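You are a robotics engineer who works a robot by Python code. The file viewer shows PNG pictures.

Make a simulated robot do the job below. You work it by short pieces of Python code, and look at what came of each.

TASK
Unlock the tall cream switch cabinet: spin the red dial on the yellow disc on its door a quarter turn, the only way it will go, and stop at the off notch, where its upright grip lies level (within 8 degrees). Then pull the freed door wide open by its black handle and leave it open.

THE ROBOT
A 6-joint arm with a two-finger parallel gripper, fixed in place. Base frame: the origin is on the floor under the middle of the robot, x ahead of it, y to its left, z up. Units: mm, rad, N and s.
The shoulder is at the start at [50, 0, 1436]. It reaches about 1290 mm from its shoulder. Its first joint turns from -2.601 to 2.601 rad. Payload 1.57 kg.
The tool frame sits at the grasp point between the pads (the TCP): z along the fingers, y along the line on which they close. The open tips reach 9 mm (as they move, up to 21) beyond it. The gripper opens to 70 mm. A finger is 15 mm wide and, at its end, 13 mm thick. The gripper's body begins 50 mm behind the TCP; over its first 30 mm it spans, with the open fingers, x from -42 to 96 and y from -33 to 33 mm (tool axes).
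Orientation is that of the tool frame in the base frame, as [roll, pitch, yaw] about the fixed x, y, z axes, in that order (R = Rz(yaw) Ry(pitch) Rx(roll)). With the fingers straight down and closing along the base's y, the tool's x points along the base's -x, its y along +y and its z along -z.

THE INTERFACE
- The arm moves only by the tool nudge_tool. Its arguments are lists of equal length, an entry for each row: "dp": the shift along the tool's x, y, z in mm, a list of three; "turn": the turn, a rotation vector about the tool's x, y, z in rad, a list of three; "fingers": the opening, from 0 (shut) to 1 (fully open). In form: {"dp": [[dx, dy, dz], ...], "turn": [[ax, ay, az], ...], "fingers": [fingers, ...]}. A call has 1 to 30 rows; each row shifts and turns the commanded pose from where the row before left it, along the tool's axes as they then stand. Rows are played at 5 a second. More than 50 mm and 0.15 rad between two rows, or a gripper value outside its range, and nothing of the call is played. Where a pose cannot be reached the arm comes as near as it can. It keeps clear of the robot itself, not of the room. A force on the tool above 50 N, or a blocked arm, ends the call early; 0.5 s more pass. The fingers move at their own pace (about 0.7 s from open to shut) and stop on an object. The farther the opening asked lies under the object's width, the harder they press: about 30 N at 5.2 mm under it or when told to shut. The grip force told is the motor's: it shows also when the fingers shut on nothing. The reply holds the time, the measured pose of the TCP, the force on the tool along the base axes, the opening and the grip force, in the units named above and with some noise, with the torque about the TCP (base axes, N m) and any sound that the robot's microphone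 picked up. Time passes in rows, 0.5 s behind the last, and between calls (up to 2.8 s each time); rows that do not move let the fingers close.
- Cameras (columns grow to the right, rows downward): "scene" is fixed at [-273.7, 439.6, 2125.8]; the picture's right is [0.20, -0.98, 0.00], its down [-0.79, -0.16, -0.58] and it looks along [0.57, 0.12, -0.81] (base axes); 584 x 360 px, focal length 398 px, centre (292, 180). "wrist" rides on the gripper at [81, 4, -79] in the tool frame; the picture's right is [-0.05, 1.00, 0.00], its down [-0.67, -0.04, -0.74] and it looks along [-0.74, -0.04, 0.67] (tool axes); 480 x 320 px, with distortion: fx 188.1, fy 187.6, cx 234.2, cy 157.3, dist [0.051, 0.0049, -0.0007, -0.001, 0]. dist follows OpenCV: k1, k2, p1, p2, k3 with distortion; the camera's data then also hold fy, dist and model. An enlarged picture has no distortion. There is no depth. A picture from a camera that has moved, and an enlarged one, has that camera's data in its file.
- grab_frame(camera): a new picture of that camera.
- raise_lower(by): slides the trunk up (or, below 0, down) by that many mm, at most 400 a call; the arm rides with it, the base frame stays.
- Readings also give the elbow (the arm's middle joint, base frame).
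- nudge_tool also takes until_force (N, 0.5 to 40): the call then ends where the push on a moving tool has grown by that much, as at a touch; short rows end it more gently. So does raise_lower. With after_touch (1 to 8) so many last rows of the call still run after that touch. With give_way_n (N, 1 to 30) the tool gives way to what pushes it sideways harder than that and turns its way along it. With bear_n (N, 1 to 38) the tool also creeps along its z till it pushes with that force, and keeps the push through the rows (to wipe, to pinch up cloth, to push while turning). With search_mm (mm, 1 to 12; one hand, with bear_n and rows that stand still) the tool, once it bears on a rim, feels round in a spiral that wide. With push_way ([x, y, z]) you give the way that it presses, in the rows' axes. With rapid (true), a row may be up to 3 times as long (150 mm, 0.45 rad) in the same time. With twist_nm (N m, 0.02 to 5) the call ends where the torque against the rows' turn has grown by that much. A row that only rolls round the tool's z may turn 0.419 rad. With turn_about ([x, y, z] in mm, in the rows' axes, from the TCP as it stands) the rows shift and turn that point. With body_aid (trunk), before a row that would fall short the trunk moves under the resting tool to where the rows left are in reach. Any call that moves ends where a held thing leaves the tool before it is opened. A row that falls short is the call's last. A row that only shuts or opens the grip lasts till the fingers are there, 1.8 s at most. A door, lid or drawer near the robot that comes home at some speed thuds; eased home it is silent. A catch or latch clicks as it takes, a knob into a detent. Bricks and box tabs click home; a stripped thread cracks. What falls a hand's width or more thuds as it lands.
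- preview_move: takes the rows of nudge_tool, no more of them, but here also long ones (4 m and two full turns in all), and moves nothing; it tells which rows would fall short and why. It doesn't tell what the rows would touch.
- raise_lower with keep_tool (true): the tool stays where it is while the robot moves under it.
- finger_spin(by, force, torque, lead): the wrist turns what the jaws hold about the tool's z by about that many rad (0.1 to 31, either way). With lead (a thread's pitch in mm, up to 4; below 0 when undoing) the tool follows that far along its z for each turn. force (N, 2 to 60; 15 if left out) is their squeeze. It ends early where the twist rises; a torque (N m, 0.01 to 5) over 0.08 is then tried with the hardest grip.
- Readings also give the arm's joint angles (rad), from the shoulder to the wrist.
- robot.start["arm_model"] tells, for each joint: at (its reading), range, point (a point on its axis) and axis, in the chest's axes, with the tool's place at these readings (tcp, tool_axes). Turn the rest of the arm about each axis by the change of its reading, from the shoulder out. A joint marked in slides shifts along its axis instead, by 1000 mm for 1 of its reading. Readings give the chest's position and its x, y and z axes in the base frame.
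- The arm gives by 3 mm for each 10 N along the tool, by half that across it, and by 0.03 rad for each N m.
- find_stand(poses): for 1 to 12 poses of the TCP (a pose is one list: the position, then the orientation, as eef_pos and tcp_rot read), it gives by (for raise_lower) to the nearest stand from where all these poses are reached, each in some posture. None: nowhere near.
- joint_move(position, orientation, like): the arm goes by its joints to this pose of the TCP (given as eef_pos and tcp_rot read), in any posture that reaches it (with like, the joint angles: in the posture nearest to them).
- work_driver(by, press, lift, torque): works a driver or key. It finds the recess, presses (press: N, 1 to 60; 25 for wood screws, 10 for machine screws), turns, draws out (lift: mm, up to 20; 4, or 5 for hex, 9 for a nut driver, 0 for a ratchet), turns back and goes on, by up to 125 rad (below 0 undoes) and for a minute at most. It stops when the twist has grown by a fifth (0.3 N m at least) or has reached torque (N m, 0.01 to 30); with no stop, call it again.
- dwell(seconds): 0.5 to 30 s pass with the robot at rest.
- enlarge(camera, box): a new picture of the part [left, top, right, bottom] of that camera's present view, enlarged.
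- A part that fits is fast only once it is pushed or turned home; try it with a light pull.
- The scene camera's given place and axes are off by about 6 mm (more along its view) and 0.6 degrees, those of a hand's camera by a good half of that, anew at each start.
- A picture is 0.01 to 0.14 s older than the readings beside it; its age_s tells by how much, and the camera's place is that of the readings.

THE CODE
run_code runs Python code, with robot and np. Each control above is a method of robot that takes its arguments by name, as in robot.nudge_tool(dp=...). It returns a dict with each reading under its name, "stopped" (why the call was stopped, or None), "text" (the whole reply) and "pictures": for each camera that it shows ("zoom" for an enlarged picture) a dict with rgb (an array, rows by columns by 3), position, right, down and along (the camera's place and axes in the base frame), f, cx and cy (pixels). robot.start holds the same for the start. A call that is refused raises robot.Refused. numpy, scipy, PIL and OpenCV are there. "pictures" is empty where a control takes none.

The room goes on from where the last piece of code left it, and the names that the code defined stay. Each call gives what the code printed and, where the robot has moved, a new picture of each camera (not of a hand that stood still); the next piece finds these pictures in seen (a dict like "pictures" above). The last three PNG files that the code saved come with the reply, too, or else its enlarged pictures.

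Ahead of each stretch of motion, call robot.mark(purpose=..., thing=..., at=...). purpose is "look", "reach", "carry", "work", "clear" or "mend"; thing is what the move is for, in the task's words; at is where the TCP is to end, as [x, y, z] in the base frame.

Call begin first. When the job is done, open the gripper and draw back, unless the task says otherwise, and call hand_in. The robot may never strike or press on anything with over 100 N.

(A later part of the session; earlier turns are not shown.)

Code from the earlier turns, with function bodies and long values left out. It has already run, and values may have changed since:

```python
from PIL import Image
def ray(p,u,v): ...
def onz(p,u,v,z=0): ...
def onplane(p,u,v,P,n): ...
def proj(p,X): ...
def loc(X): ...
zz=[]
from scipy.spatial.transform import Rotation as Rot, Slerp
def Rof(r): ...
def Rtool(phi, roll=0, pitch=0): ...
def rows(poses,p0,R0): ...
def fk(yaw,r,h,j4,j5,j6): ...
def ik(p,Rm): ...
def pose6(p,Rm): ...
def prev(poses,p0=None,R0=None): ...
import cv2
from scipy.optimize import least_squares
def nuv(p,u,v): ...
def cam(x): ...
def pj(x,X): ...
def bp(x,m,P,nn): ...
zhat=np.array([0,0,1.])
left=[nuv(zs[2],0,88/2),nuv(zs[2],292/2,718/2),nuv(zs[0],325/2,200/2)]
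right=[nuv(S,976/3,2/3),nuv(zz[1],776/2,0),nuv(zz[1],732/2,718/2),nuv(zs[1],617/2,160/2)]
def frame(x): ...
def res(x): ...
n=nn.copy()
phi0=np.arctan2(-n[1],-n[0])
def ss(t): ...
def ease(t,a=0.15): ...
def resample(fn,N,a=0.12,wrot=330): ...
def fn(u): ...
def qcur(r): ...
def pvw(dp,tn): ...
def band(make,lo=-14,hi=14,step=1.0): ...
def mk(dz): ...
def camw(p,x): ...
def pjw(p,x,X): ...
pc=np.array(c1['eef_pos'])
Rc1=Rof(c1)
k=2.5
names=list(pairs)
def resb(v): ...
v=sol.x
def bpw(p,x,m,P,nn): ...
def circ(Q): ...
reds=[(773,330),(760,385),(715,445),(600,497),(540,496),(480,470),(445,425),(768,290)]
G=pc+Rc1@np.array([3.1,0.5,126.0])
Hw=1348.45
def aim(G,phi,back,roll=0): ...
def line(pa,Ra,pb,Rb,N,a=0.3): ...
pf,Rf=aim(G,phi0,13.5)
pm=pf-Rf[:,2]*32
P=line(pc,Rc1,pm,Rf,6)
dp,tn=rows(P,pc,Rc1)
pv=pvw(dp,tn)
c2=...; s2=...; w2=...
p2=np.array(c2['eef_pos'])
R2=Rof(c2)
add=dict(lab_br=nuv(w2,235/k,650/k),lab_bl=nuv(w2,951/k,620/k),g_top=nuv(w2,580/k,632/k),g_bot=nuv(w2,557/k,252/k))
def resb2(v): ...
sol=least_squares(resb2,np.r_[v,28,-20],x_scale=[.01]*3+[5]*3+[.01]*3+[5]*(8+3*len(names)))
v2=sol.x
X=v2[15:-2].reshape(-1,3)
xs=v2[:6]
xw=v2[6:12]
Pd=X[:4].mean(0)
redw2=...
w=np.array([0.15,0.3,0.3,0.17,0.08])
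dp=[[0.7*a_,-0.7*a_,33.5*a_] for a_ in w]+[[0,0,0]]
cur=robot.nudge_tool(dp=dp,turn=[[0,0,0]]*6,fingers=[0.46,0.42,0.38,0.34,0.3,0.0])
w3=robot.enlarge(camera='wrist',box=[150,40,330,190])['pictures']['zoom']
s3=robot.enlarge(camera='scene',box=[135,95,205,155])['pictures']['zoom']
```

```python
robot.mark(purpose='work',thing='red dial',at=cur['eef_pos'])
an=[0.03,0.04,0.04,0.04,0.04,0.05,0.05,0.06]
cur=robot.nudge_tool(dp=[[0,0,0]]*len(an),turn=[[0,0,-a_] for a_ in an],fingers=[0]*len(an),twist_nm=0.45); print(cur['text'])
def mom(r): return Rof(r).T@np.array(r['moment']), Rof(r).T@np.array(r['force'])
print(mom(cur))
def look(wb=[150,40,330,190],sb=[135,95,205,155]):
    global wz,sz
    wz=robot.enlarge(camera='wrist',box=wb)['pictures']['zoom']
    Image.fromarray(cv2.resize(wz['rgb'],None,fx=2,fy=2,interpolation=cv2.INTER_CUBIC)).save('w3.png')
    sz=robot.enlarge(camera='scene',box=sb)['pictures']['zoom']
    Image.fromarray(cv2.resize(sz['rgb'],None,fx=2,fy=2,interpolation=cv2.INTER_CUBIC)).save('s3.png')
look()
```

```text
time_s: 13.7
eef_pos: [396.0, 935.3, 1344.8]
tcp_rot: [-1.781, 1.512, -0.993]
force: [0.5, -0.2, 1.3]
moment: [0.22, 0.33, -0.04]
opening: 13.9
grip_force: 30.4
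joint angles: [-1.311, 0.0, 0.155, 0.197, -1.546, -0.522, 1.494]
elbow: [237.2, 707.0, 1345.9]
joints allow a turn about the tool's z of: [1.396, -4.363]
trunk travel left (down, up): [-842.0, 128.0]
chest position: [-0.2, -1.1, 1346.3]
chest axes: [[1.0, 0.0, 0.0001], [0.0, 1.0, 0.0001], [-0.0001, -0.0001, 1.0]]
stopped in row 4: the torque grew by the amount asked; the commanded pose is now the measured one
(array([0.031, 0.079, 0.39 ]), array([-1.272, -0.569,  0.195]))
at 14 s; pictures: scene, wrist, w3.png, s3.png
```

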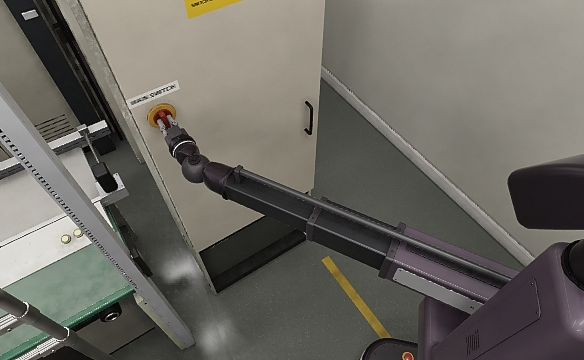

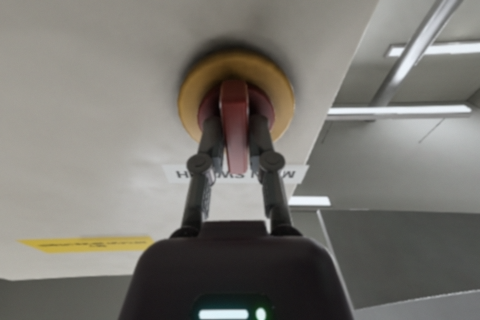

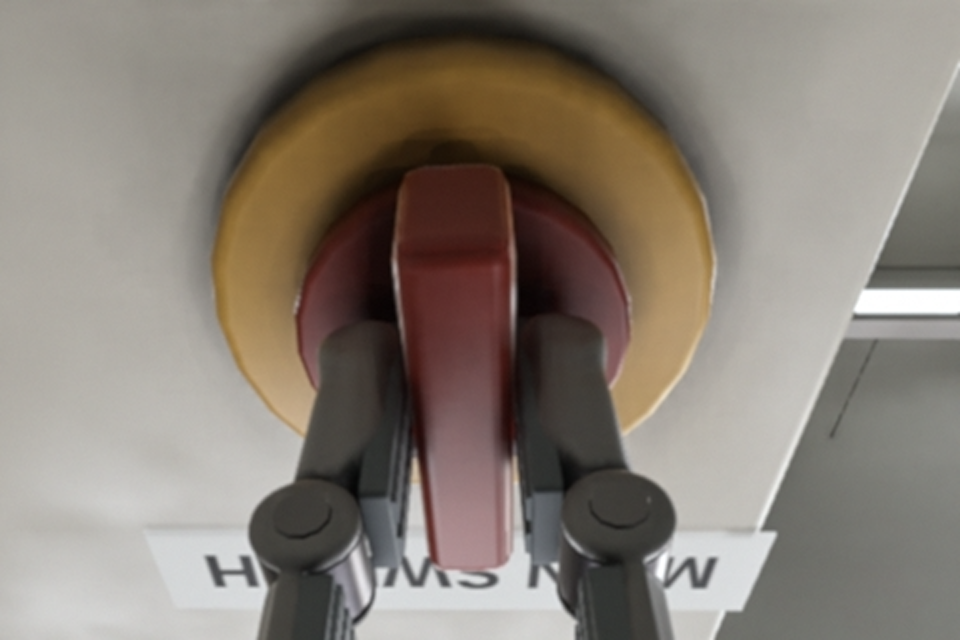

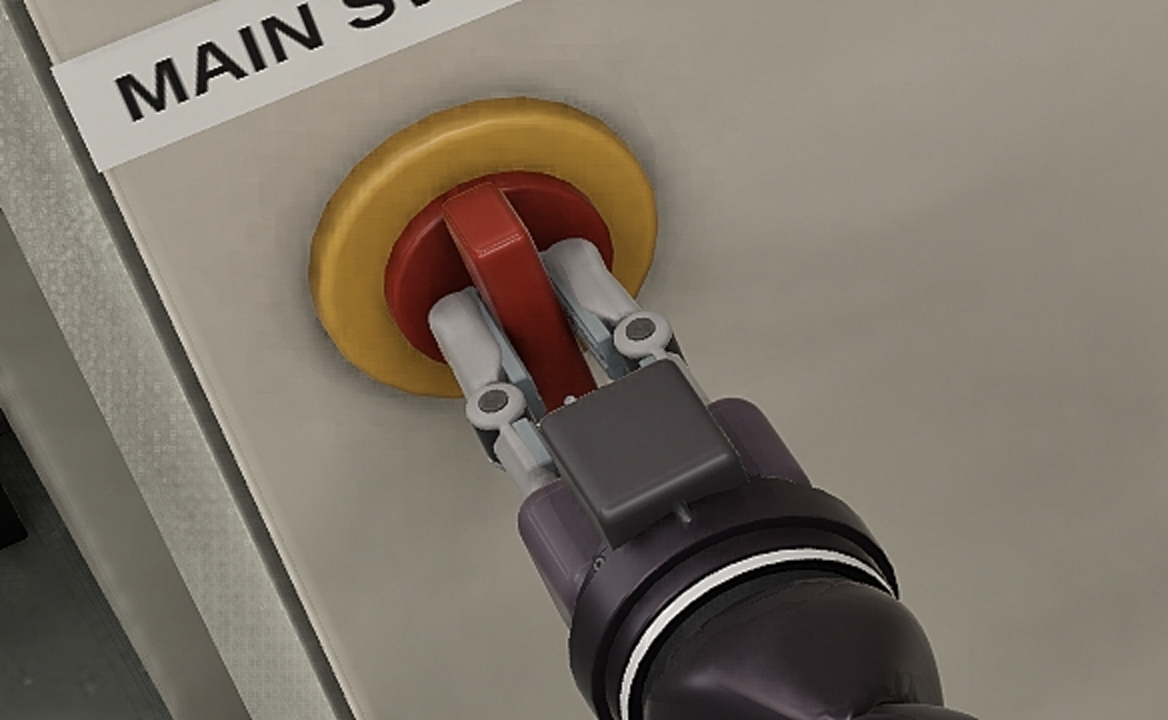

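```python
an=[0.03,0.03,0.03,0.04,0.04,0.05,0.05,0.06]
cur=robot.nudge_tool(dp=[[0,0,0]]*len(an),turn=[[0,0,-a_] for a_ in an],fingers=[0]*len(an),twist_nm=0.4); print(cur['text'])
print(mom(cur)); look()
```

```text
time_s: 15.7
eef_pos: [396.2, 935.1, 1344.8]
tcp_rot: [-1.601, 1.178, -0.809]
force: [0.2, -1.2, 0.7]
moment: [-0.08, 0.23, 0.08]
opening: 13.9
grip_force: 30.4
joint angles: [-1.311, 0.0, 0.155, 0.197, -1.548, -0.524, 1.159]
elbow: [237.2, 707.0, 1345.9]
joints allow a turn about the tool's z of: [1.745, -4.189]
trunk travel left (down, up): [-842.0, 128.0]
chest position: [-0.1, -1.0, 1346.3]
chest axes: [[1.0, 0.0, 0.0], [0.0, 1.0, 0.0], [0.0, 0.0, 1.0]]
(array([-0.159,  0.171,  0.106]), array([-0.261, -1.176, -0.719]))
at 16 s; pictures: scene, wrist, w3.png, s3.png
```

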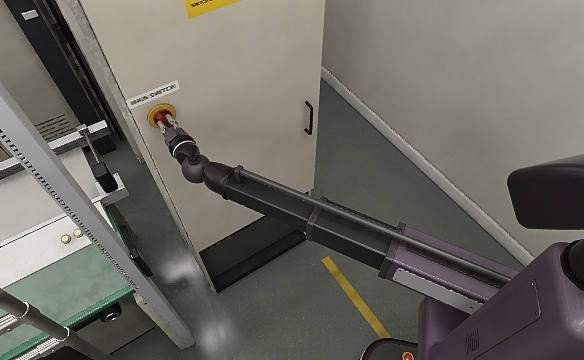

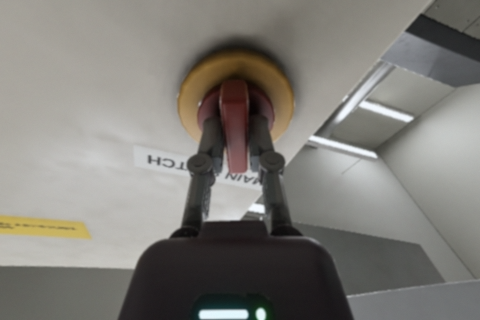

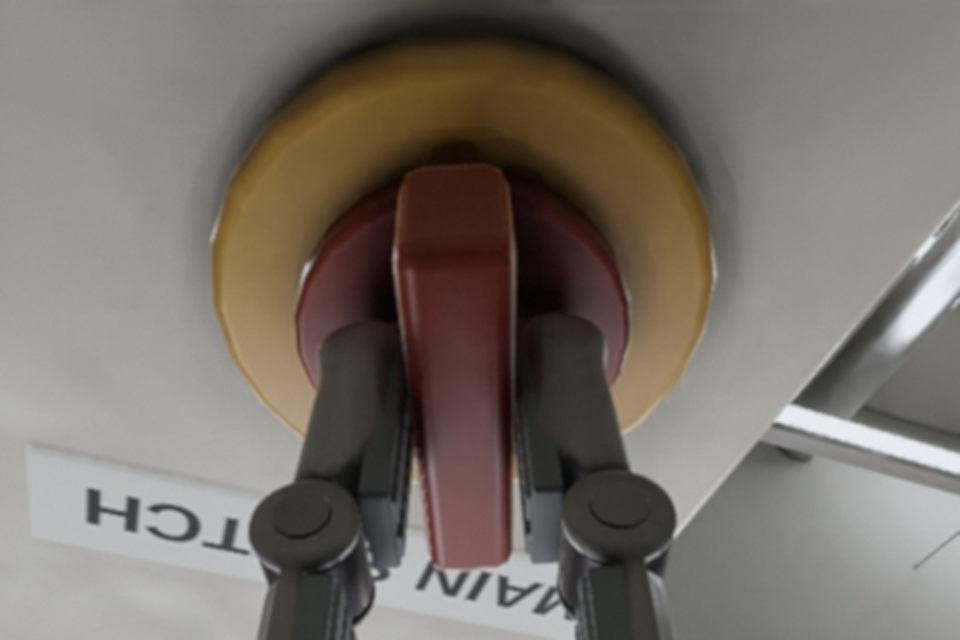

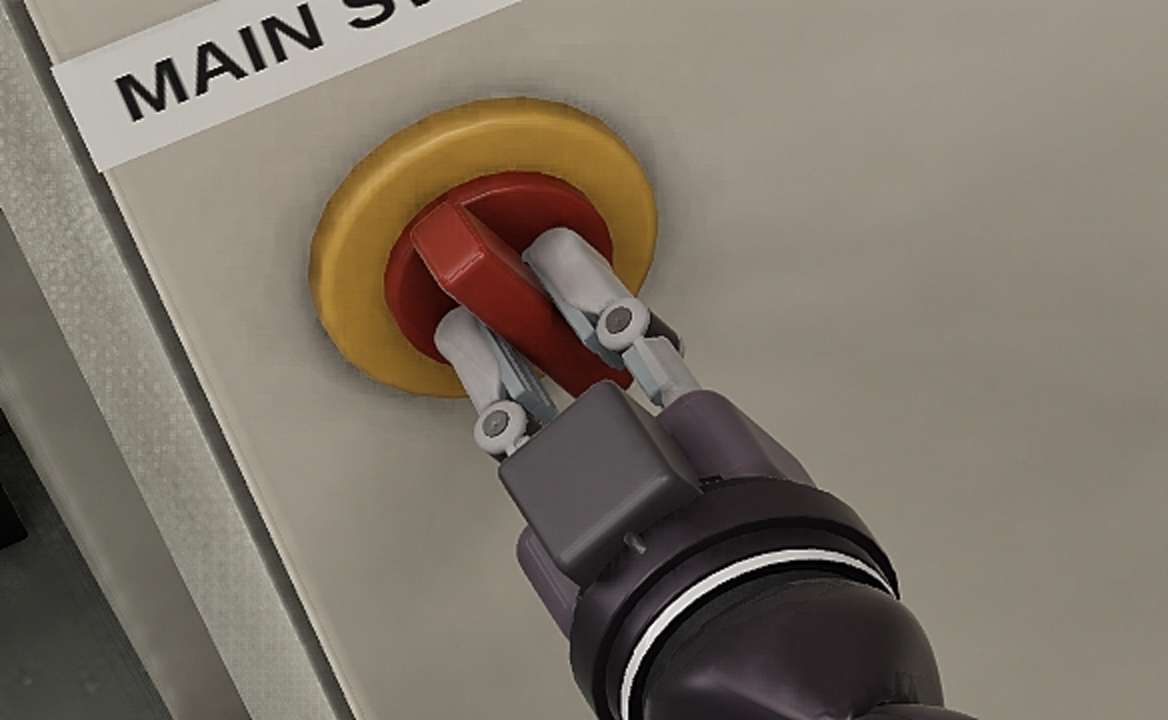

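```python
an=np.array([0.07,0.13,0.15,0.15,0.15,0.15,0.13,0.1,0.07,0.045,0.033]); an*=1.178/an.sum()
cur=robot.nudge_tool(dp=[[0,0,0]]*len(an),turn=[[0,0,-a_] for a_ in an],fingers=[0]*len(an),twist_nm=0.7); print(cur['text'])
print(mom(cur),Rof(cur)); look()
```

```text
time_s: 18.2
eef_pos: [395.4, 935.0, 1344.9]
tcp_rot: [-1.578, -0.002, -0.785]
force: [3.0, 0.6, 6.6]
moment: [0.25, 0.1, 0.01]
opening: 13.9
grip_force: 30.1
joint angles: [-1.311, 0.0, 0.157, 0.195, -1.552, -0.525, -0.017]
elbow: [237.4, 706.8, 1348.7]
joints allow a turn about the tool's z of: [2.967, -2.967]
trunk travel left (down, up): [-842.0, 128.0]
chest position: [0.0, -1.4, 1346.3]
chest axes: [[1.0, 0.0, 0.0], [0.0, 1.0, 0.0004], [0.0, -0.0004, 1.0]]
heard: click
(array([ 0.106, -0.012,  0.247]), array([ 1.711, -6.615,  2.497])) [[ 0.707 -0.004  0.707]
 [-0.707 -0.007  0.707]
 [ 0.002 -1.    -0.007]]
at 18 s; pictures: scene, wrist, w3.png, s3.png
```

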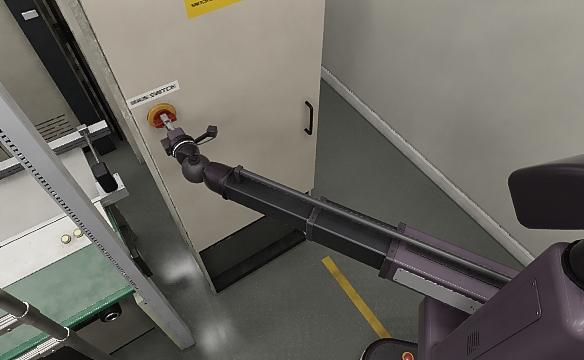

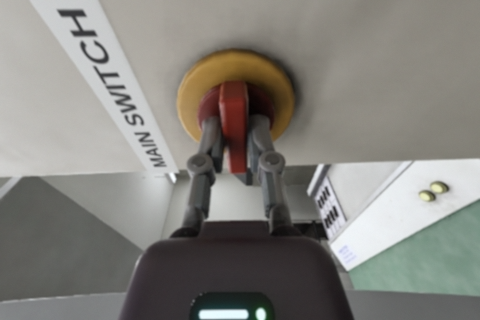

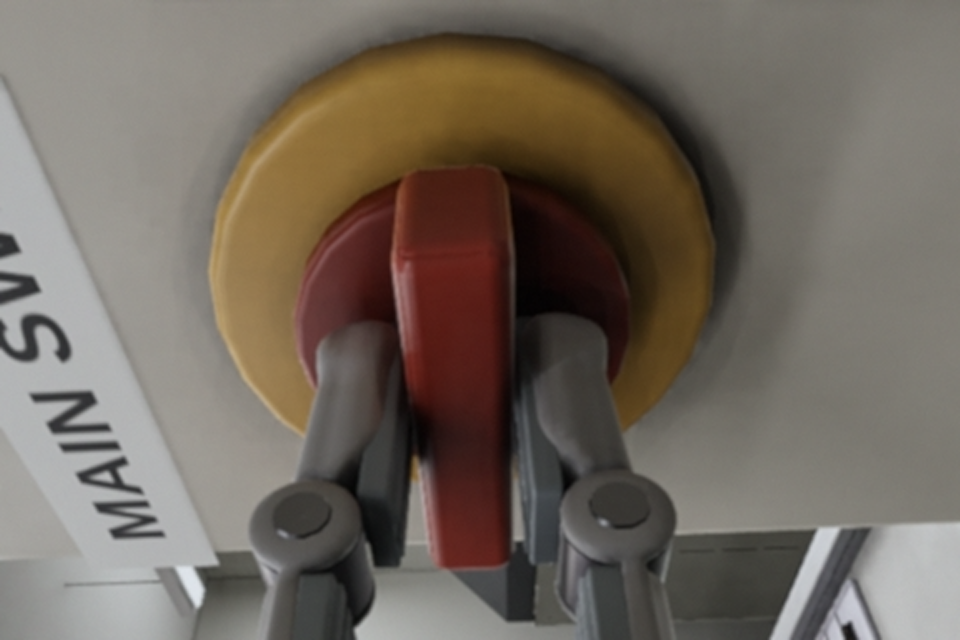

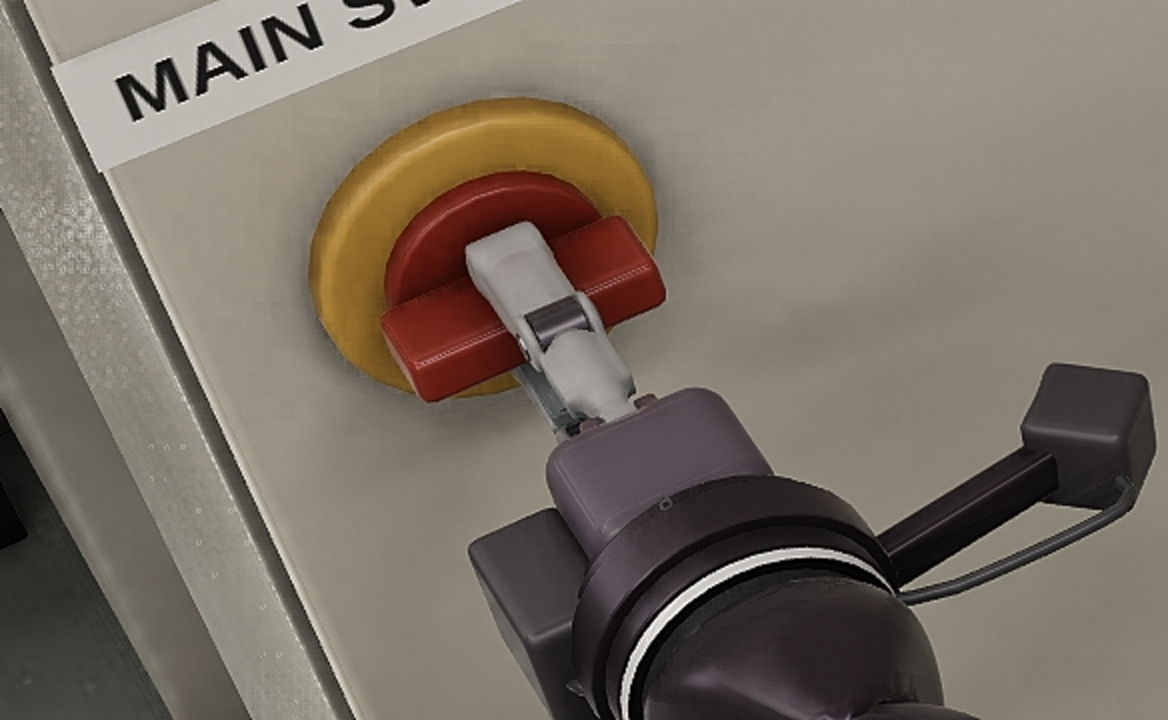

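```python
ed=(X[0]+X[1]-X[2]-X[3]);print('label heading',np.degrees(np.arctan2(ed[1],ed[0]))+90)
a_,ee_,nn_=frame(xs); print('floor heading',np.degrees(np.arctan2(-nn_[1],-nn_[0])),'door offset',(Pd-a_)@nn_)
phi0=np.radians(45.1); n=-np.array([np.cos(phi0),np.sin(phi0),0]); e=np.array([np.sin(phi0),-np.cos(phi0),0])
O=Pd+n*(-0.5); O[2]=0
def loc(Y): return np.array([(Y-O)@e,(Y-O)@n,Y[2]])
def glob(a,b,z=0): return O+e*a+n*b+zhat*z
f1=bp(xs,nuv(zz[1],562/2,110/2),O,n); f2=bp(xs,nuv(zz[1],549/2,546/2),O,n)
print('feet',f1,f2,loc(f1),loc(f2))
ef=(loc(f1)[0]+loc(f2)[0])/2
for uv in ((651,260),(638,590),(626,260),(677,260)):
    print('bar',loc(bp(xs,nuv(zz[1],uv[0]/2,uv[1]/2),glob(ef,0),e)))
print('left',[loc(bp(xs,m,O,n)) for m in left]); print('right',[loc(bp(xs,m,O,n)) for m in right])
print('left edge, face',[loc(bp(xs,nuv(zz[0],u/2,vv/2),O,n)) for u,vv in ((8,208),(243,715),(20,203),(256,715))])
print('left edge wrist',[loc(bpw(w2,xw,nuv(w2,u/k,vv/k),O,n)) for u,vv in ((1100,5),(935,615))])
```

```text
label heading 45.07364414426872
floor heading 45.10151160592815 door offset 21.623215611026524
feet [ 764.497  617.975 1141.448] [ 764.327  618.144 1001.344] [ 486.02    -0.    1141.448] [ 485.781   -0.    1001.344]
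bar [ 485.9     35.527 1124.634]
bar [ 485.9     36.161 1018.482]
bar [ 485.9     26.238 1117.065]
bar [ 485.9     45.04  1132.385]
left [array([ -69.205,   -0.   , 1681.622]), array([ -69.208,    0.   , 1529.894]), array([-69.004,  -0.   , 566.091])]
right [array([ 543.524,   -0.   , 1500.404]), array([ 544.04 ,   -0.   , 1144.391]), array([544.518,  -0.   , 902.868]), array([544.31 ,  -0.   , 560.015])]
left edge, face [array([ -69.296,    0.   , 1403.693]), array([ -69.303,   -0.   , 1295.807]), array([ -67.511,    0.   , 1403.712]), array([ -67.544,    0.   , 1294.718])]
left edge wrist [array([ -66.261,   -0.   , 1306.185]), array([ -66.508,    0.   , 1404.226])]
at 18 s; pictures: none, as the robot has not moved
```

```python
hinge=np.array([-68.,-8.]); bar=np.array([486.,36.]); HZ=1071.
def doorpt(a,b,th,hg=None,z=HZ):
    hg=hinge if hg is None else hg
    da,db=a-hg[0],b-hg[1]; c,s_=np.cos(th),np.sin(th)
    return glob(hg[0]+da*c-db*s_,hg[1]+da*s_+db*c,z)
def segdist(P,A,B):
    t=np.clip((P-A)@(B-A)/((B-A)@(B-A)),0,1); return np.linalg.norm(P-A-t*(B-A))
for thd in range(0,111,10):
    th=np.radians(thd); out=[]
    for dl in (-25,-15,-5,5,20,35,50,65):
        Rm=Rtool(phi0-th+np.radians(dl)); H=doorpt(*bar,th); p=H+Rm[:,2]*3; q=ik(p,Rm); Wc=p-186.1*Rm[:,2]
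        clr=min(segdist(doorpt(544,b,th),np.array([50,0,HZ]),Wc) for b in (0,-20))
        j5=np.degrees(q[4])*(1 if q[3]<0 else -1)
        out.append(f"{dl:3d}:r{q[1]:4.0f} j{j5:4.0f} c{clr:4.0f}")
    print(thd,np.round(H[:2]),' | '.join(out))
```

```text
0 [739. 592.] -25:r 740 j -26 c 243 | -15:r 730 j -13 c 238 |  -5:r 726 j  -1 c 231 |   5:r 729 j  12 c 222 |  20:r 746 j  30 c 208 |  35:r 776 j  48 c 192 |  50:r 816 j  65 c 174 |  65:r 862 j  81 c 157
10 [660. 536.] -25:r 663 j -39 c 243 | -15:r 645 j -27 c 238 |  -5:r 634 j -14 c 231 |   5:r 629 j  -2 c 222 |  20:r 636 j  18 c 208 |  35:r 658 j  37 c 192 |  50:r 692 j  54 c 174 |  65:r 734 j  71 c 157
20 [573. 494.] -25:r 600 j -55 c 243 | -15:r 575 j -43 c 238 |  -5:r 556 j -31 c 231 |   5:r 543 j -18 c 222 |  20:r 537 j   2 c 208 |  35:r 547 j  22 c 192 |  50:r 572 j  41 c 174 |  65:r 609 j  59 c 157
30 [480. 468.] -25:r 559 j -73 c 243 | -15:r 529 j -62 c 238 |  -5:r 502 j -50 c 231 |   5:r 480 j -37 c 222 |  20:r 458 j -17 c 208 |  35:r 453 j   4 c 192 |  50:r 464 j  24 c 174 |  65:r 491 j  44 c 157
40 [383. 459.] -25:r 546 j -93 c 238 | -15:r 514 j -83 c 237 |  -5:r 483 j -72 c 231 |   5:r 453 j -60 c 222 |  20:r 416 j -41 c 208 |  35:r 392 j -20 c 192 |  50:r 384 j   2 c 174 |  65:r 394 j  23 c 157
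50 [287. 466.] -25:r 563 j-112 c 209 | -15:r 533 j-103 c 216 |  -5:r 501 j -93 c 220 |   5:r 469 j -83 c 220 |  20:r 423 j -67 c 208 |  35:r 383 j -48 c 192 |  50:r 353 j -27 c 174 |  65:r 340 j  -5 c 157
60 [193. 491.] -25:r 608 j-130 c 161 | -15:r 582 j-121 c 174 |  -5:r 554 j-113 c 185 |   5:r 523 j-104 c 193 |  20:r 476 j -90 c 197 |  35:r 429 j -74 c 191 |  50:r 385 j -56 c 174 |  65:r 351 j -36 c 157
70 [105. 531.] -25:r 674 j-145 c 106 | -15:r 654 j-137 c 123 |  -5:r 631 j-129 c 138 |   5:r 605 j-121 c 152 |  20:r 561 j-108 c 167 |  35:r 514 j -94 c 174 |  50:r 467 j -79 c 171 |  65:r 422 j -62 c 157
80 [ 25. 586.] -25:r 753 j-159 c  52 | -15:r 740 j-151 c  72 |  -5:r 722 j-143 c  91 |   5:r 701 j-135 c 108 |  20:r 664 j-123 c 130 |  35:r 621 j-110 c 146 |  50:r 575 j -95 c 155 |  65:r 527 j -80 c 153
90 [-45. 653.] -25:r 840 j-171 c   2 | -15:r 833 j-163 c  24 |  -5:r 821 j-155 c  46 |   5:r 806 j-147 c  66 |  20:r 776 j-135 c  94 |  35:r 738 j-122 c 117 |  50:r 695 j-108 c 133 |  65:r 648 j -94 c 141
100 [-101.  732.] -25:r 931 j 179 c  34 | -15:r 929 j-173 c  11 |  -5:r 923 j-165 c   5 |   5:r 913 j-157 c  27 |  20:r 889 j-145 c  59 |  35:r 858 j-132 c  88 |  50:r 819 j-119 c 110 |  65:r 774 j-105 c 126
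110 [-143.  820.] -25:r1021 j 169 c  77 | -15:r1025 j 177 c  53 |  -5:r1024 j-174 c  29 |   5:r1018 j-166 c   5 |  20:r1002 j-154 c  28 |  35:r 976 j-141 c  60 |  50:r 942 j-128 c  88 |  65:r 901 j-115 c 109
at 18 s; pictures: none, as the robot has not moved
```

```python
pa=np.array(cur['eef_pos']);Ra=Rof(cur); qa=ik(pa,Ra); print(qa)
Rh=Rtool(phi0+np.radians(-15)); Hbar=doorpt(*bar,0)
preh=Hbar-Rh[:,2]*90
# let go and draw back
robot.mark(purpose='clear',thing='red dial',at=(pa-Ra[:,2]*50).tolist())
pb=pa+n*50
qb=ik(pb,Ra); qe=ik(np.r_[preh[:2],qa[2]],Rh); print(qb,qe)
from scipy.interpolate import CubicHermiteSpline
def mk(dz):
    P=[(pa,Ra),(pa,Ra),(pa+n*6,Ra),(pa+n*22,Ra),(pa+n*44,Ra)]
    p1=pa+n*44; pe=np.r_[preh[:2],qa[2]]
    B=[p1,p1+n*90,pe-e*200+n*5,pe]
    sl=Slerp([0,1],Rot.from_matrix([Ra,Rh]))
    def fn(u):
        p=(1-u)**3*B[0]+3*u*(1-u)**2*B[1]+3*u*u*(1-u)*B[2]+u**3*B[3]
        w=float(ss((u-0.03)/0.97))
        Rm=Rtool(phi0+np.radians(-15)*w,-np.pi/2*(1-w),0.007*(1-w))
        p[2]=qa[2]+dz*min(1,u*4)+186.1*Rm[2,2]
        return p,Rm
    U=np.linspace(0,1,301); Ps=[fn(u) for u in U]
    d=[0]+[max(np.linalg.norm(Ps[i+1][0]-Ps[i][0]),300*Rot.from_matrix(Ps[i][1].T@Ps[i+1][1]).magnitude()) for i in range(300)]
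    c=np.cumsum(d)/np.sum(d)
    sp=np.array([0.7,0.9]+[1]*11+[0.9,0.7,0.45,0.2]); tt=np.cumsum(sp)/sp.sum()
    P+=[fn(float(np.interp(t,c,U))) for t in tt]
    mk.P=P
    return rows(P,pa,Ra)
ok=band(mk,-6,6,1); print(ok)
dz=(min(ok)+max(ok))/2
dp,tn=mk(dz)
print(np.linalg.norm(dp,axis=1),np.linalg.norm(tn,axis=1))
for P in mk.P: print(np.round(loc(P[0])),ik(*P))
```

```text
[   1.311  831.339 1346.241   -1.556   -0.525   -0.014]
[   1.342  788.431 1346.241   -1.557   -0.557   -0.014] [   0.79   639.389 1346.241   -1.571   -0.264    1.571]
[np.float64(-3.0), np.float64(-2.0), np.float64(-1.0), np.float64(0.0), np.float64(1.0)]
[ 0.     0.     6.    16.    22.    26.554 27.996 26.074 25.605 26.068
 26.947 28.153 29.727 31.805 34.688 38.223 38.765 38.765 34.889 27.136
 17.444  7.753] [0.    0.    0.    0.    0.    0.032 0.116 0.129 0.129 0.129 0.129 0.129
 0.129 0.129 0.129 0.127 0.109 0.087 0.056 0.026 0.008 0.001]
[   1.   36. 1345.] [   1.311  831.339 1346.241   -1.556   -0.525   -0.014]
[   1.   36. 1345.] [   1.311  831.339 1346.241   -1.556   -0.525   -0.014]
[   1.   42. 1345.] [   1.314  826.148 1346.241   -1.557   -0.529   -0.014]
[   1.   58. 1345.] [   1.324  812.36  1346.241   -1.557   -0.538   -0.014]
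[   1.   80. 1345.] [   1.338  793.536 1346.241   -1.557   -0.553   -0.014]
[  10.  105. 1345.] [   1.346  767.928 1345.804   -1.558   -0.564    0.019]
[  33.  121. 1344.] [   1.335  744.171 1345.396   -1.559   -0.572    0.134]
[  58.  129. 1344.] [   1.316  726.804 1345.241   -1.56    -0.574    0.262]
[  83.  133. 1344.] [   1.293  712.655 1345.241   -1.561   -0.573    0.39 ]
[ 109.  136. 1344.] [   1.267  700.324 1345.241   -1.562   -0.568    0.519]
[ 136.  137. 1344.] [   1.238  689.278 1345.241   -1.563   -0.56     0.647]
[ 164.  137. 1345.] [   1.206  679.265 1345.241   -1.564   -0.549    0.775]
[ 194.  137. 1345.] [   1.17   670.161 1345.241   -1.565   -0.535    0.903]
[ 225.  135. 1345.] [   1.13   661.918 1345.241   -1.566   -0.516    1.031]
[ 260.  134. 1345.] [   1.085  654.542 1345.241   -1.567   -0.491    1.159]
[ 298.  131. 1345.] [   1.033  648.218 1345.241   -1.568   -0.46     1.285]
[ 337.  129. 1345.] [   0.978  643.6   1345.241   -1.569   -0.424    1.394]
[ 376.  127. 1345.] [   0.922  640.656 1345.241   -1.57    -0.382    1.48 ]
[ 410.  125. 1345.] [   0.87   639.322 1345.241   -1.57    -0.339    1.536]
[ 438.  124. 1345.] [   0.829  639.069 1345.241   -1.571   -0.302    1.562]
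[ 455.  123. 1345.] [   0.802  639.237 1345.241   -1.571   -0.276    1.57 ]
[ 463.  123. 1345.] [   0.79   639.389 1345.241   -1.571   -0.264    1.571]
at 18 s; pictures: scene, wrist
```

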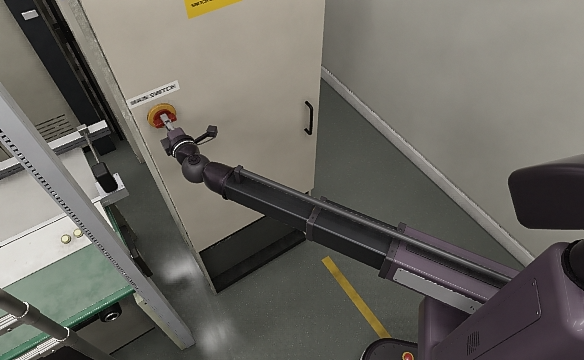

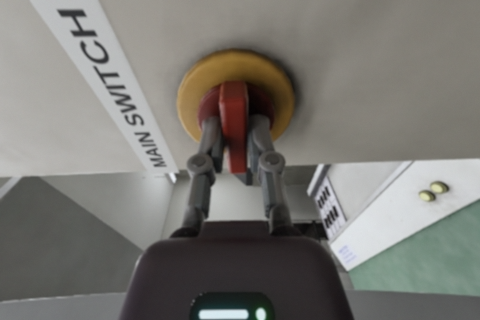

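```python
fg=[0.5]*len(dp)
robot.mark(purpose='clear',thing='red dial',at=mk.P[4][0].tolist())
cur=robot.nudge_tool(dp=dp[:5],turn=tn[:5],fingers=fg[:5]); print(cur['text'])
if cur['stopped'] is None and cur['opening']>28:
    robot.mark(purpose='reach',thing='black handle',at=Hbar.tolist())
    cur=robot.nudge_tool(dp=dp[5:],turn=tn[5:],fingers=list(np.linspace(0.5,0.6,len(dp)-5))); print(cur['text'])
    if np.linalg.norm(np.array(cur['eef_pos'])[:2]-preh[:2])<8:
        cur=robot.raise_lower(by=float(HZ-ik(cur['eef_pos'],Rof(cur))[2])); print(cur['text'])
c4=cur
look([140,0,330,150],[275,90,335,160]); w4,s4=wz,sz
sd=robot.enlarge(camera='scene',box=[137,98,187,138])['pictures']['zoom']
Image.fromarray(cv2.resize(sd['rgb'],None,fx=2,fy=2,interpolation=cv2.INTER_CUBIC)).save('sd.png')
```

```text
time_s: 20.3
eef_pos: [364.5, 904.8, 1345.3]
tcp_rot: [-1.58, -0.002, -0.785]
force: [1.5, -0.4, 0.0]
moment: [0.02, 0.0, 0.01]
opening: 34.7
grip_force: 0.0
joint angles: [-1.339, 0.0, 0.138, 0.176, -1.55, -0.553, -0.017]
elbow: [208.8, 676.2, 1347.9]
joints allow a turn about the tool's z of: [2.967, -2.967]
trunk travel left (down, up): [-842.0, 128.0]
chest position: [0.0, -0.6, 1346.3]
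chest axes: [[1.0, 0.0, 0.0], [0.0, 1.0, -0.0003], [0.0, 0.0003, 1.0]]
time_s: 24.4
eef_pos: [662.8, 550.2, 1344.9]
tcp_rot: [2.732, 1.565, -3.026]
force: [0.0, 0.5, -0.2]
moment: [0.0, 0.0, 0.03]
opening: 42.2
grip_force: 0.0
joint angles: [-0.789, 0.0, 0.063, 0.098, -1.55, -0.264, 1.553]
elbow: [432.4, 383.5, 1348.3]
joints allow a turn about the tool's z of: [1.396, -4.538]
trunk travel left (down, up): [-842.0, 128.0]
chest position: [-0.2, -0.9, 1345.9]
chest axes: [[1.0, 0.0, 0.0001], [0.0, 1.0, -0.0001], [-0.0001, 0.0001, 1.0]]
time_s: 28.0
eef_pos: [662.5, 549.5, 1070.0]
tcp_rot: [2.704, 1.565, -3.054]
force: [-0.7, -0.8, -0.1]
moment: [-0.02, -0.01, 0.0]
opening: 42.2
grip_force: 0.0
joint angles: [-0.791, 0.0, 0.063, 0.098, -1.552, -0.264, 1.555]
elbow: [430.4, 383.9, 1069.2]
trunk travel left (down, up): [-567.0, 403.0]
chest position: [0.8, 0.1, 1071.6]
chest axes: [[1.0, 0.0, 0.0001], [0.0, 1.0, -0.0001], [-0.0001, 0.0001, 1.0]]
at 28 s; pictures: scene, wrist, w3.png, s3.png, sd.png
```

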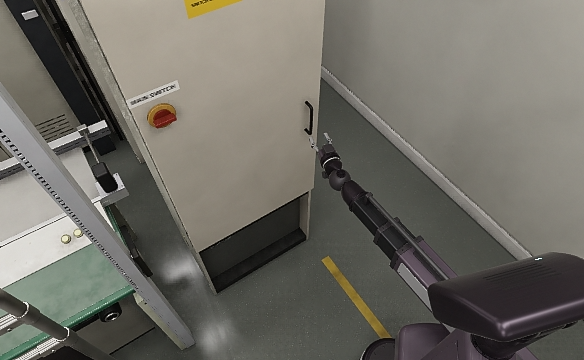

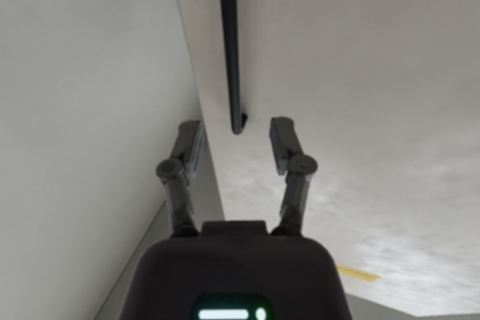

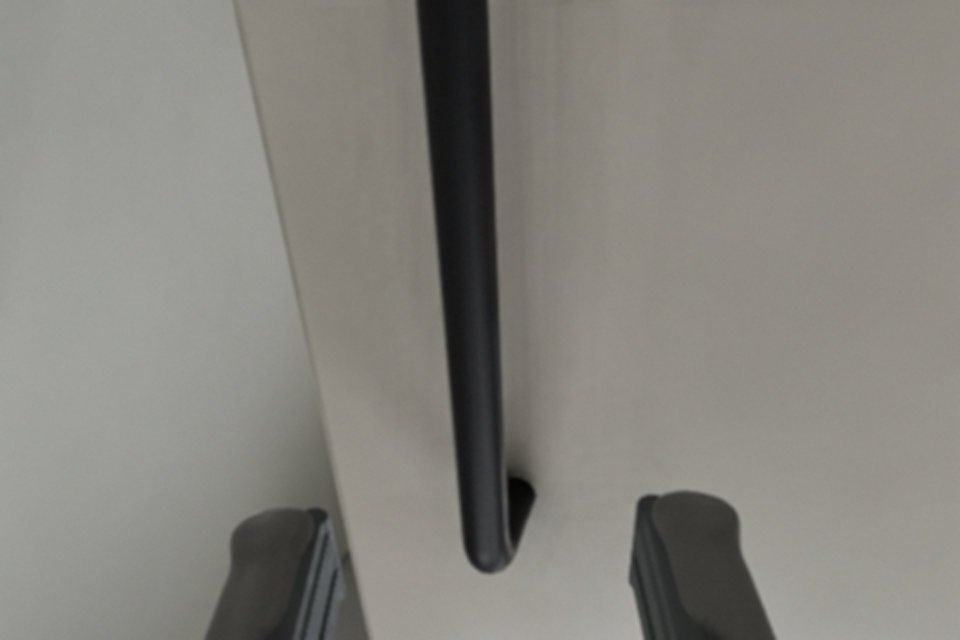

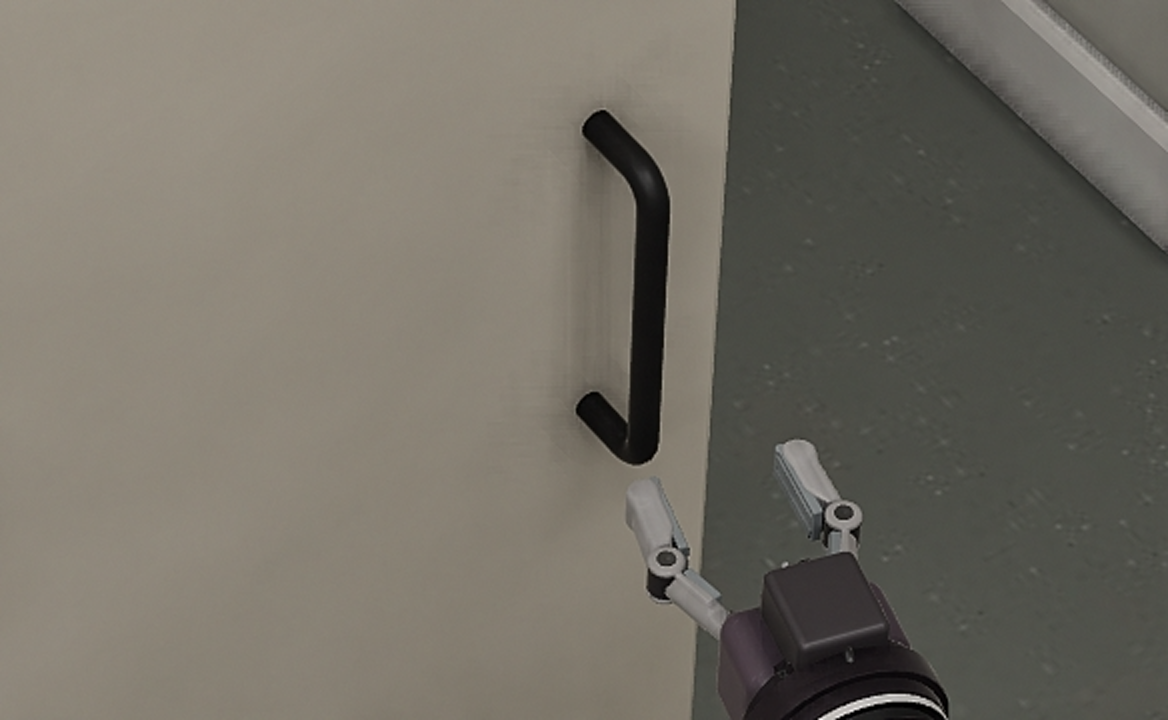

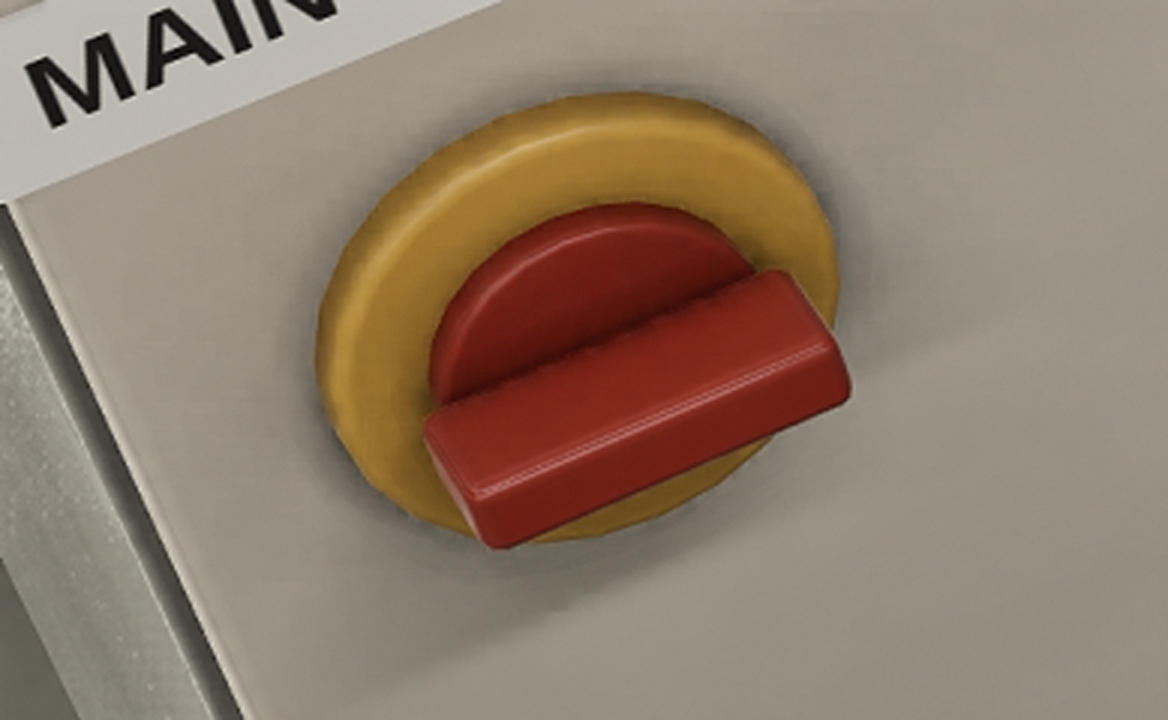

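```python
A_=loc(bp(xs,nuv(sd,510/2,548/2),O+n*34,n));B_=loc(bp(xs,nuv(sd,843/2,403/2),O+n*34,n))
print('grip tilt deg',np.degrees(np.arctan2(B_[2]-A_[2],B_[0]-A_[0])))
p4=np.array(c4['eef_pos']);R4=Rof(c4)
print('bar (scene) in tool',R4.T@(Hbar-p4))
for uv in ((453,5),(485,520)):
    Y=bpw(w4,xw,nuv(w4,uv[0]/2,uv[1]/2),O+n*36,n); print('bar wrist',loc(Y),R4.T@(Y-p4))
Y=bpw(w4,xw,nuv(w4,520/2,493/2),O,n); print('top foot',loc(Y))
for uv in ((235,5),(368,635)): print('edge',loc(bpw(w4,xw,nuv(w4,uv[0]/2,uv[1]/2),O,n)))
for sg,uv in ((1,(665,558)),(-1,(844,512))):
    print(pj(xs,p4+R4@np.array([-9.2,sg*31.7,-21.7]))*s4['f']*2+2*np.array([s4['cx'],s4['cy']]),uv)
```

```text
grip tilt deg 0.1713058050211606
bar (scene) in tool [-1.464 -1.193 87.799]
bar wrist [ 487.05    36.    1019.098] [50.433 -2.334 88.343]
bar wrist [ 486.865   36.    1120.862] [-51.328  -1.905  87.761]
top foot [ 486.593   -0.    1138.414]
edge [ 544.867   -0.    1024.667]
edge [ 545.863    0.    1210.329]
[668.35  558.247] (665, 558)
[844.224 513.179] (844, 512)
at 28 s; pictures: none, as the robot has not moved
```

```python
robot.mark(purpose='reach',thing='black handle',at=(p4+R4@np.array([0,-1.6,93])).tolist())
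w=np.array([0.08,0.2,0.25,0.22,0.14,0.08,0.03])
def mk(dz): return [[-dz*a_,-1.6*a_,93*a_] for a_ in w]+[[0,0,0]],[[0,0,0]]*8
ok=band(mk,-6,6,0.5); print(ok)
dz=(min(ok)+max(ok))/2
dz=float(np.clip(0,min(ok)+1.5,max(ok)-1.5)); print(dz)
dp,tn=mk(dz)
cur=robot.nudge_tool(dp=dp,turn=tn,fingers=[0.56,0.52,0.47,0.42,0.38,0.35,0.33,0]); print(cur['text']); print(mom(cur))
c5=cur
look([140,30,330,200],[275,90,335,160]); w5,s5=wz,sz
```

```text
[np.float64(-2.0), np.float64(-1.5), np.float64(-1.0), np.float64(-0.5), np.float64(0.0), np.float64(0.5), np.float64(1.0), np.float64(1.5), np.float64(2.0), np.float64(2.5), np.float64(3.0), np.float64(3.5), np.float64(4.0)]
0.0
time_s: 30.4
eef_pos: [742.9, 594.8, 1071.1]
tcp_rot: [2.91, 1.566, -2.848]
force: [0.6, -2.1, 0.1]
moment: [0.03, -0.1, -0.04]
opening: 11.0
grip_force: 30.5
joint angles: [-0.754, 0.0, 0.108, 0.143, -1.545, -0.23, 1.546]
elbow: [508.9, 432.3, 1070.3]
joints allow a turn about the tool's z of: [1.396, -4.538]
trunk travel left (down, up): [-567.0, 403.0]
chest position: [0.9, -0.1, 1071.7]
chest axes: [[1.0, 0.0, 0.0], [0.0, 1.0, 0.0001], [0.0, -0.0001, 1.0]]
(array([ 0.04 , -0.102, -0.024]), array([-0.1  , -2.118, -0.534]))
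at 30 s; pictures: scene, wrist, w3.png, s3.png
```

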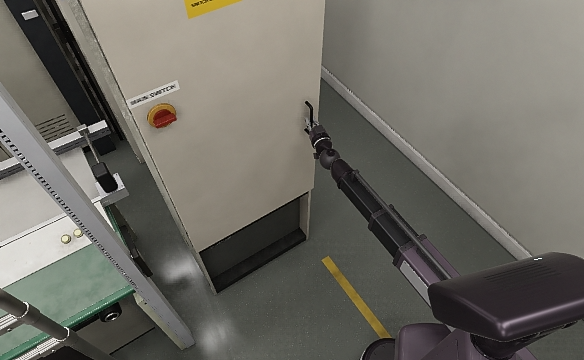

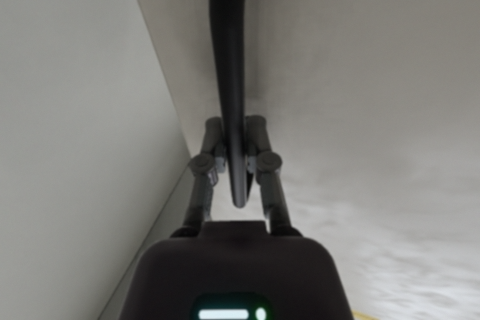

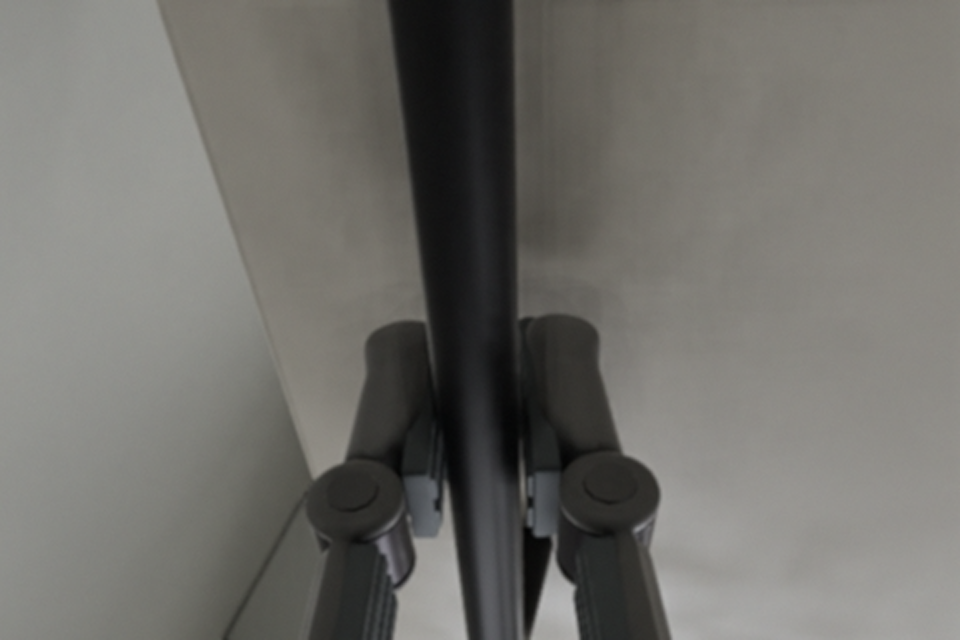

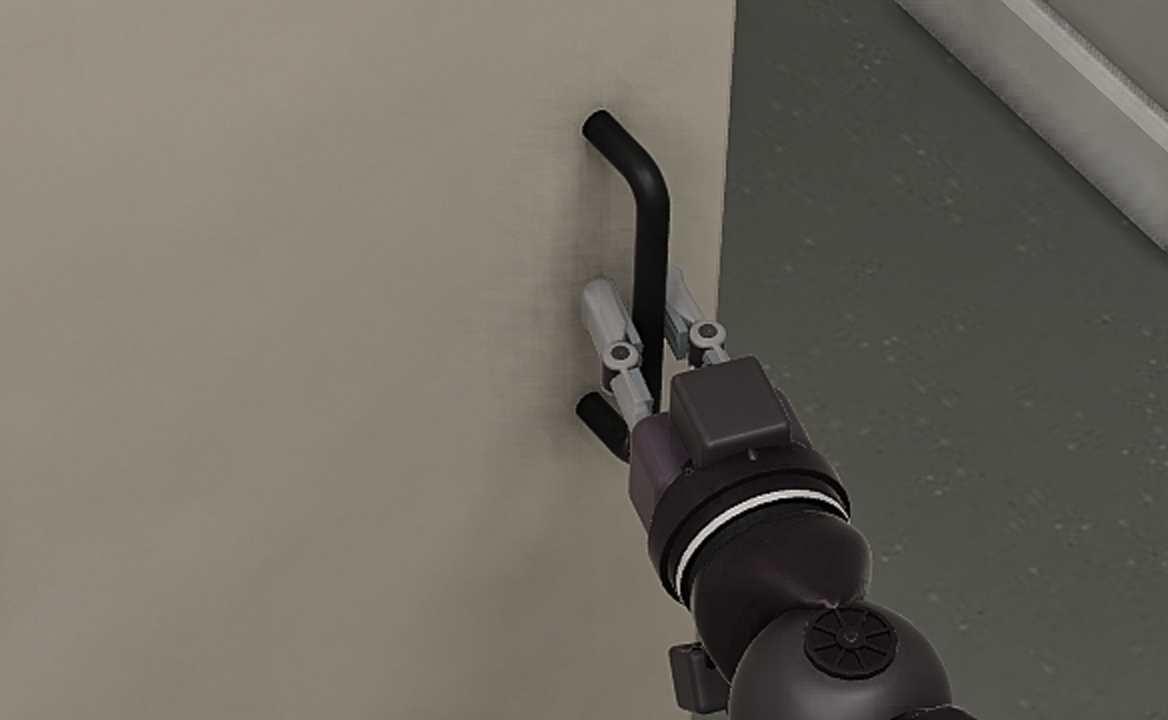

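```python
from scipy.interpolate import PchipInterpolator
dsch=PchipInterpolator([0,20,35,45,55,65,75,85,95,105],[-15,-15,-13,-7,5,21,38,52,62,68])
p5=np.array(c5['eef_pos']);R5=Rof(c5); bz=-5.0
bar=loc(p5+R5[:,2]*bz)[:2]; print(bar); HZ=p5[2]
def dpose(thd,hg=None,b=None):
    b=bar if b is None else b
    th=np.radians(thd); Rm=Rtool(phi0-th+np.radians(float(dsch(thd))),0,0.004)
    return doorpt(*b,th,hg,HZ)-Rm[:,2]*bz,Rm
P0=dpose(0); print(P0[0],p5,Rot.from_matrix(P0[1].T@R5).as_rotvec())
TH=np.linspace(0,96,25)[1:]
P=[dpose(t) for t in TH]
print([(int(t),int(ik(*x)[1]),int(np.degrees(ik(*x)[4]))) for t,x in zip(TH,P)])
print(pvw(*rows(P,*P0)))
robot.mark(purpose='work',thing='door by its black handle',at=dpose(90)[0].tolist())
P=[dpose(t) for t in (0.3,0.7,1.2,1.7,2.2,2.7,3.2)]
dp,tn=rows(P,*P0)
cur=robot.nudge_tool(dp=dp,turn=tn,fingers=[0]*len(dp),until_force=30); print(cur['text']); print(mom(cur),P[-1][0])
look([140,30,330,200],[275,90,345,180])
```

```text
[485.786  36.49 ]
[ 742.9    594.801 1071.08 ] [ 742.9  594.8 1071.1] [0.    0.001 0.001]
[(4, 695, -18), (8, 662, -24), (12, 630, -30), (16, 602, -36), (20, 576, -43), (24, 554, -50), (28, 535, -57), (32, 520, -64), (36, 509, -71), (40, 500, -77), (44, 494, -83), (48, 491, -88), (52, 490, -91), (56, 493, -94), (60, 499, -96), (64, 509, -98), (68, 523, -98), (72, 540, -99), (76, 562, -99), (80, 589, -99), (84, 619, -100), (88, 653, -100), (92, 690, -101), (96, 730, -103)]
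every row is in reach
time_s: 32.2
eef_pos: [720.2, 575.6, 1071.7]
tcp_rot: [-2.834, 1.564, -2.359]
force: [1.3, -2.3, 1.6]
moment: [-0.09, 0.04, -0.11]
opening: 11.0
grip_force: 29.7
joint angles: [-0.771, 0.0, 0.094, 0.129, -1.55, -0.298, 1.548]
elbow: [481.3, 422.1, 1069.5]
joints allow a turn about the tool's z of: [1.396, -4.538]
trunk travel left (down, up): [-567.0, 403.0]
chest position: [0.8, -0.2, 1071.6]
chest axes: [[1.0, 0.0, 0.0001], [0.0, 1.0, 0.0002], [-0.0001, -0.0002, 1.0]]
(array([ 0.11 ,  0.077, -0.061]), array([-1.595, -2.643,  0.094])) [ 718.89  575.07 1071.08]
at 32 s; pictures: scene, wrist, w3.png, s3.png
```

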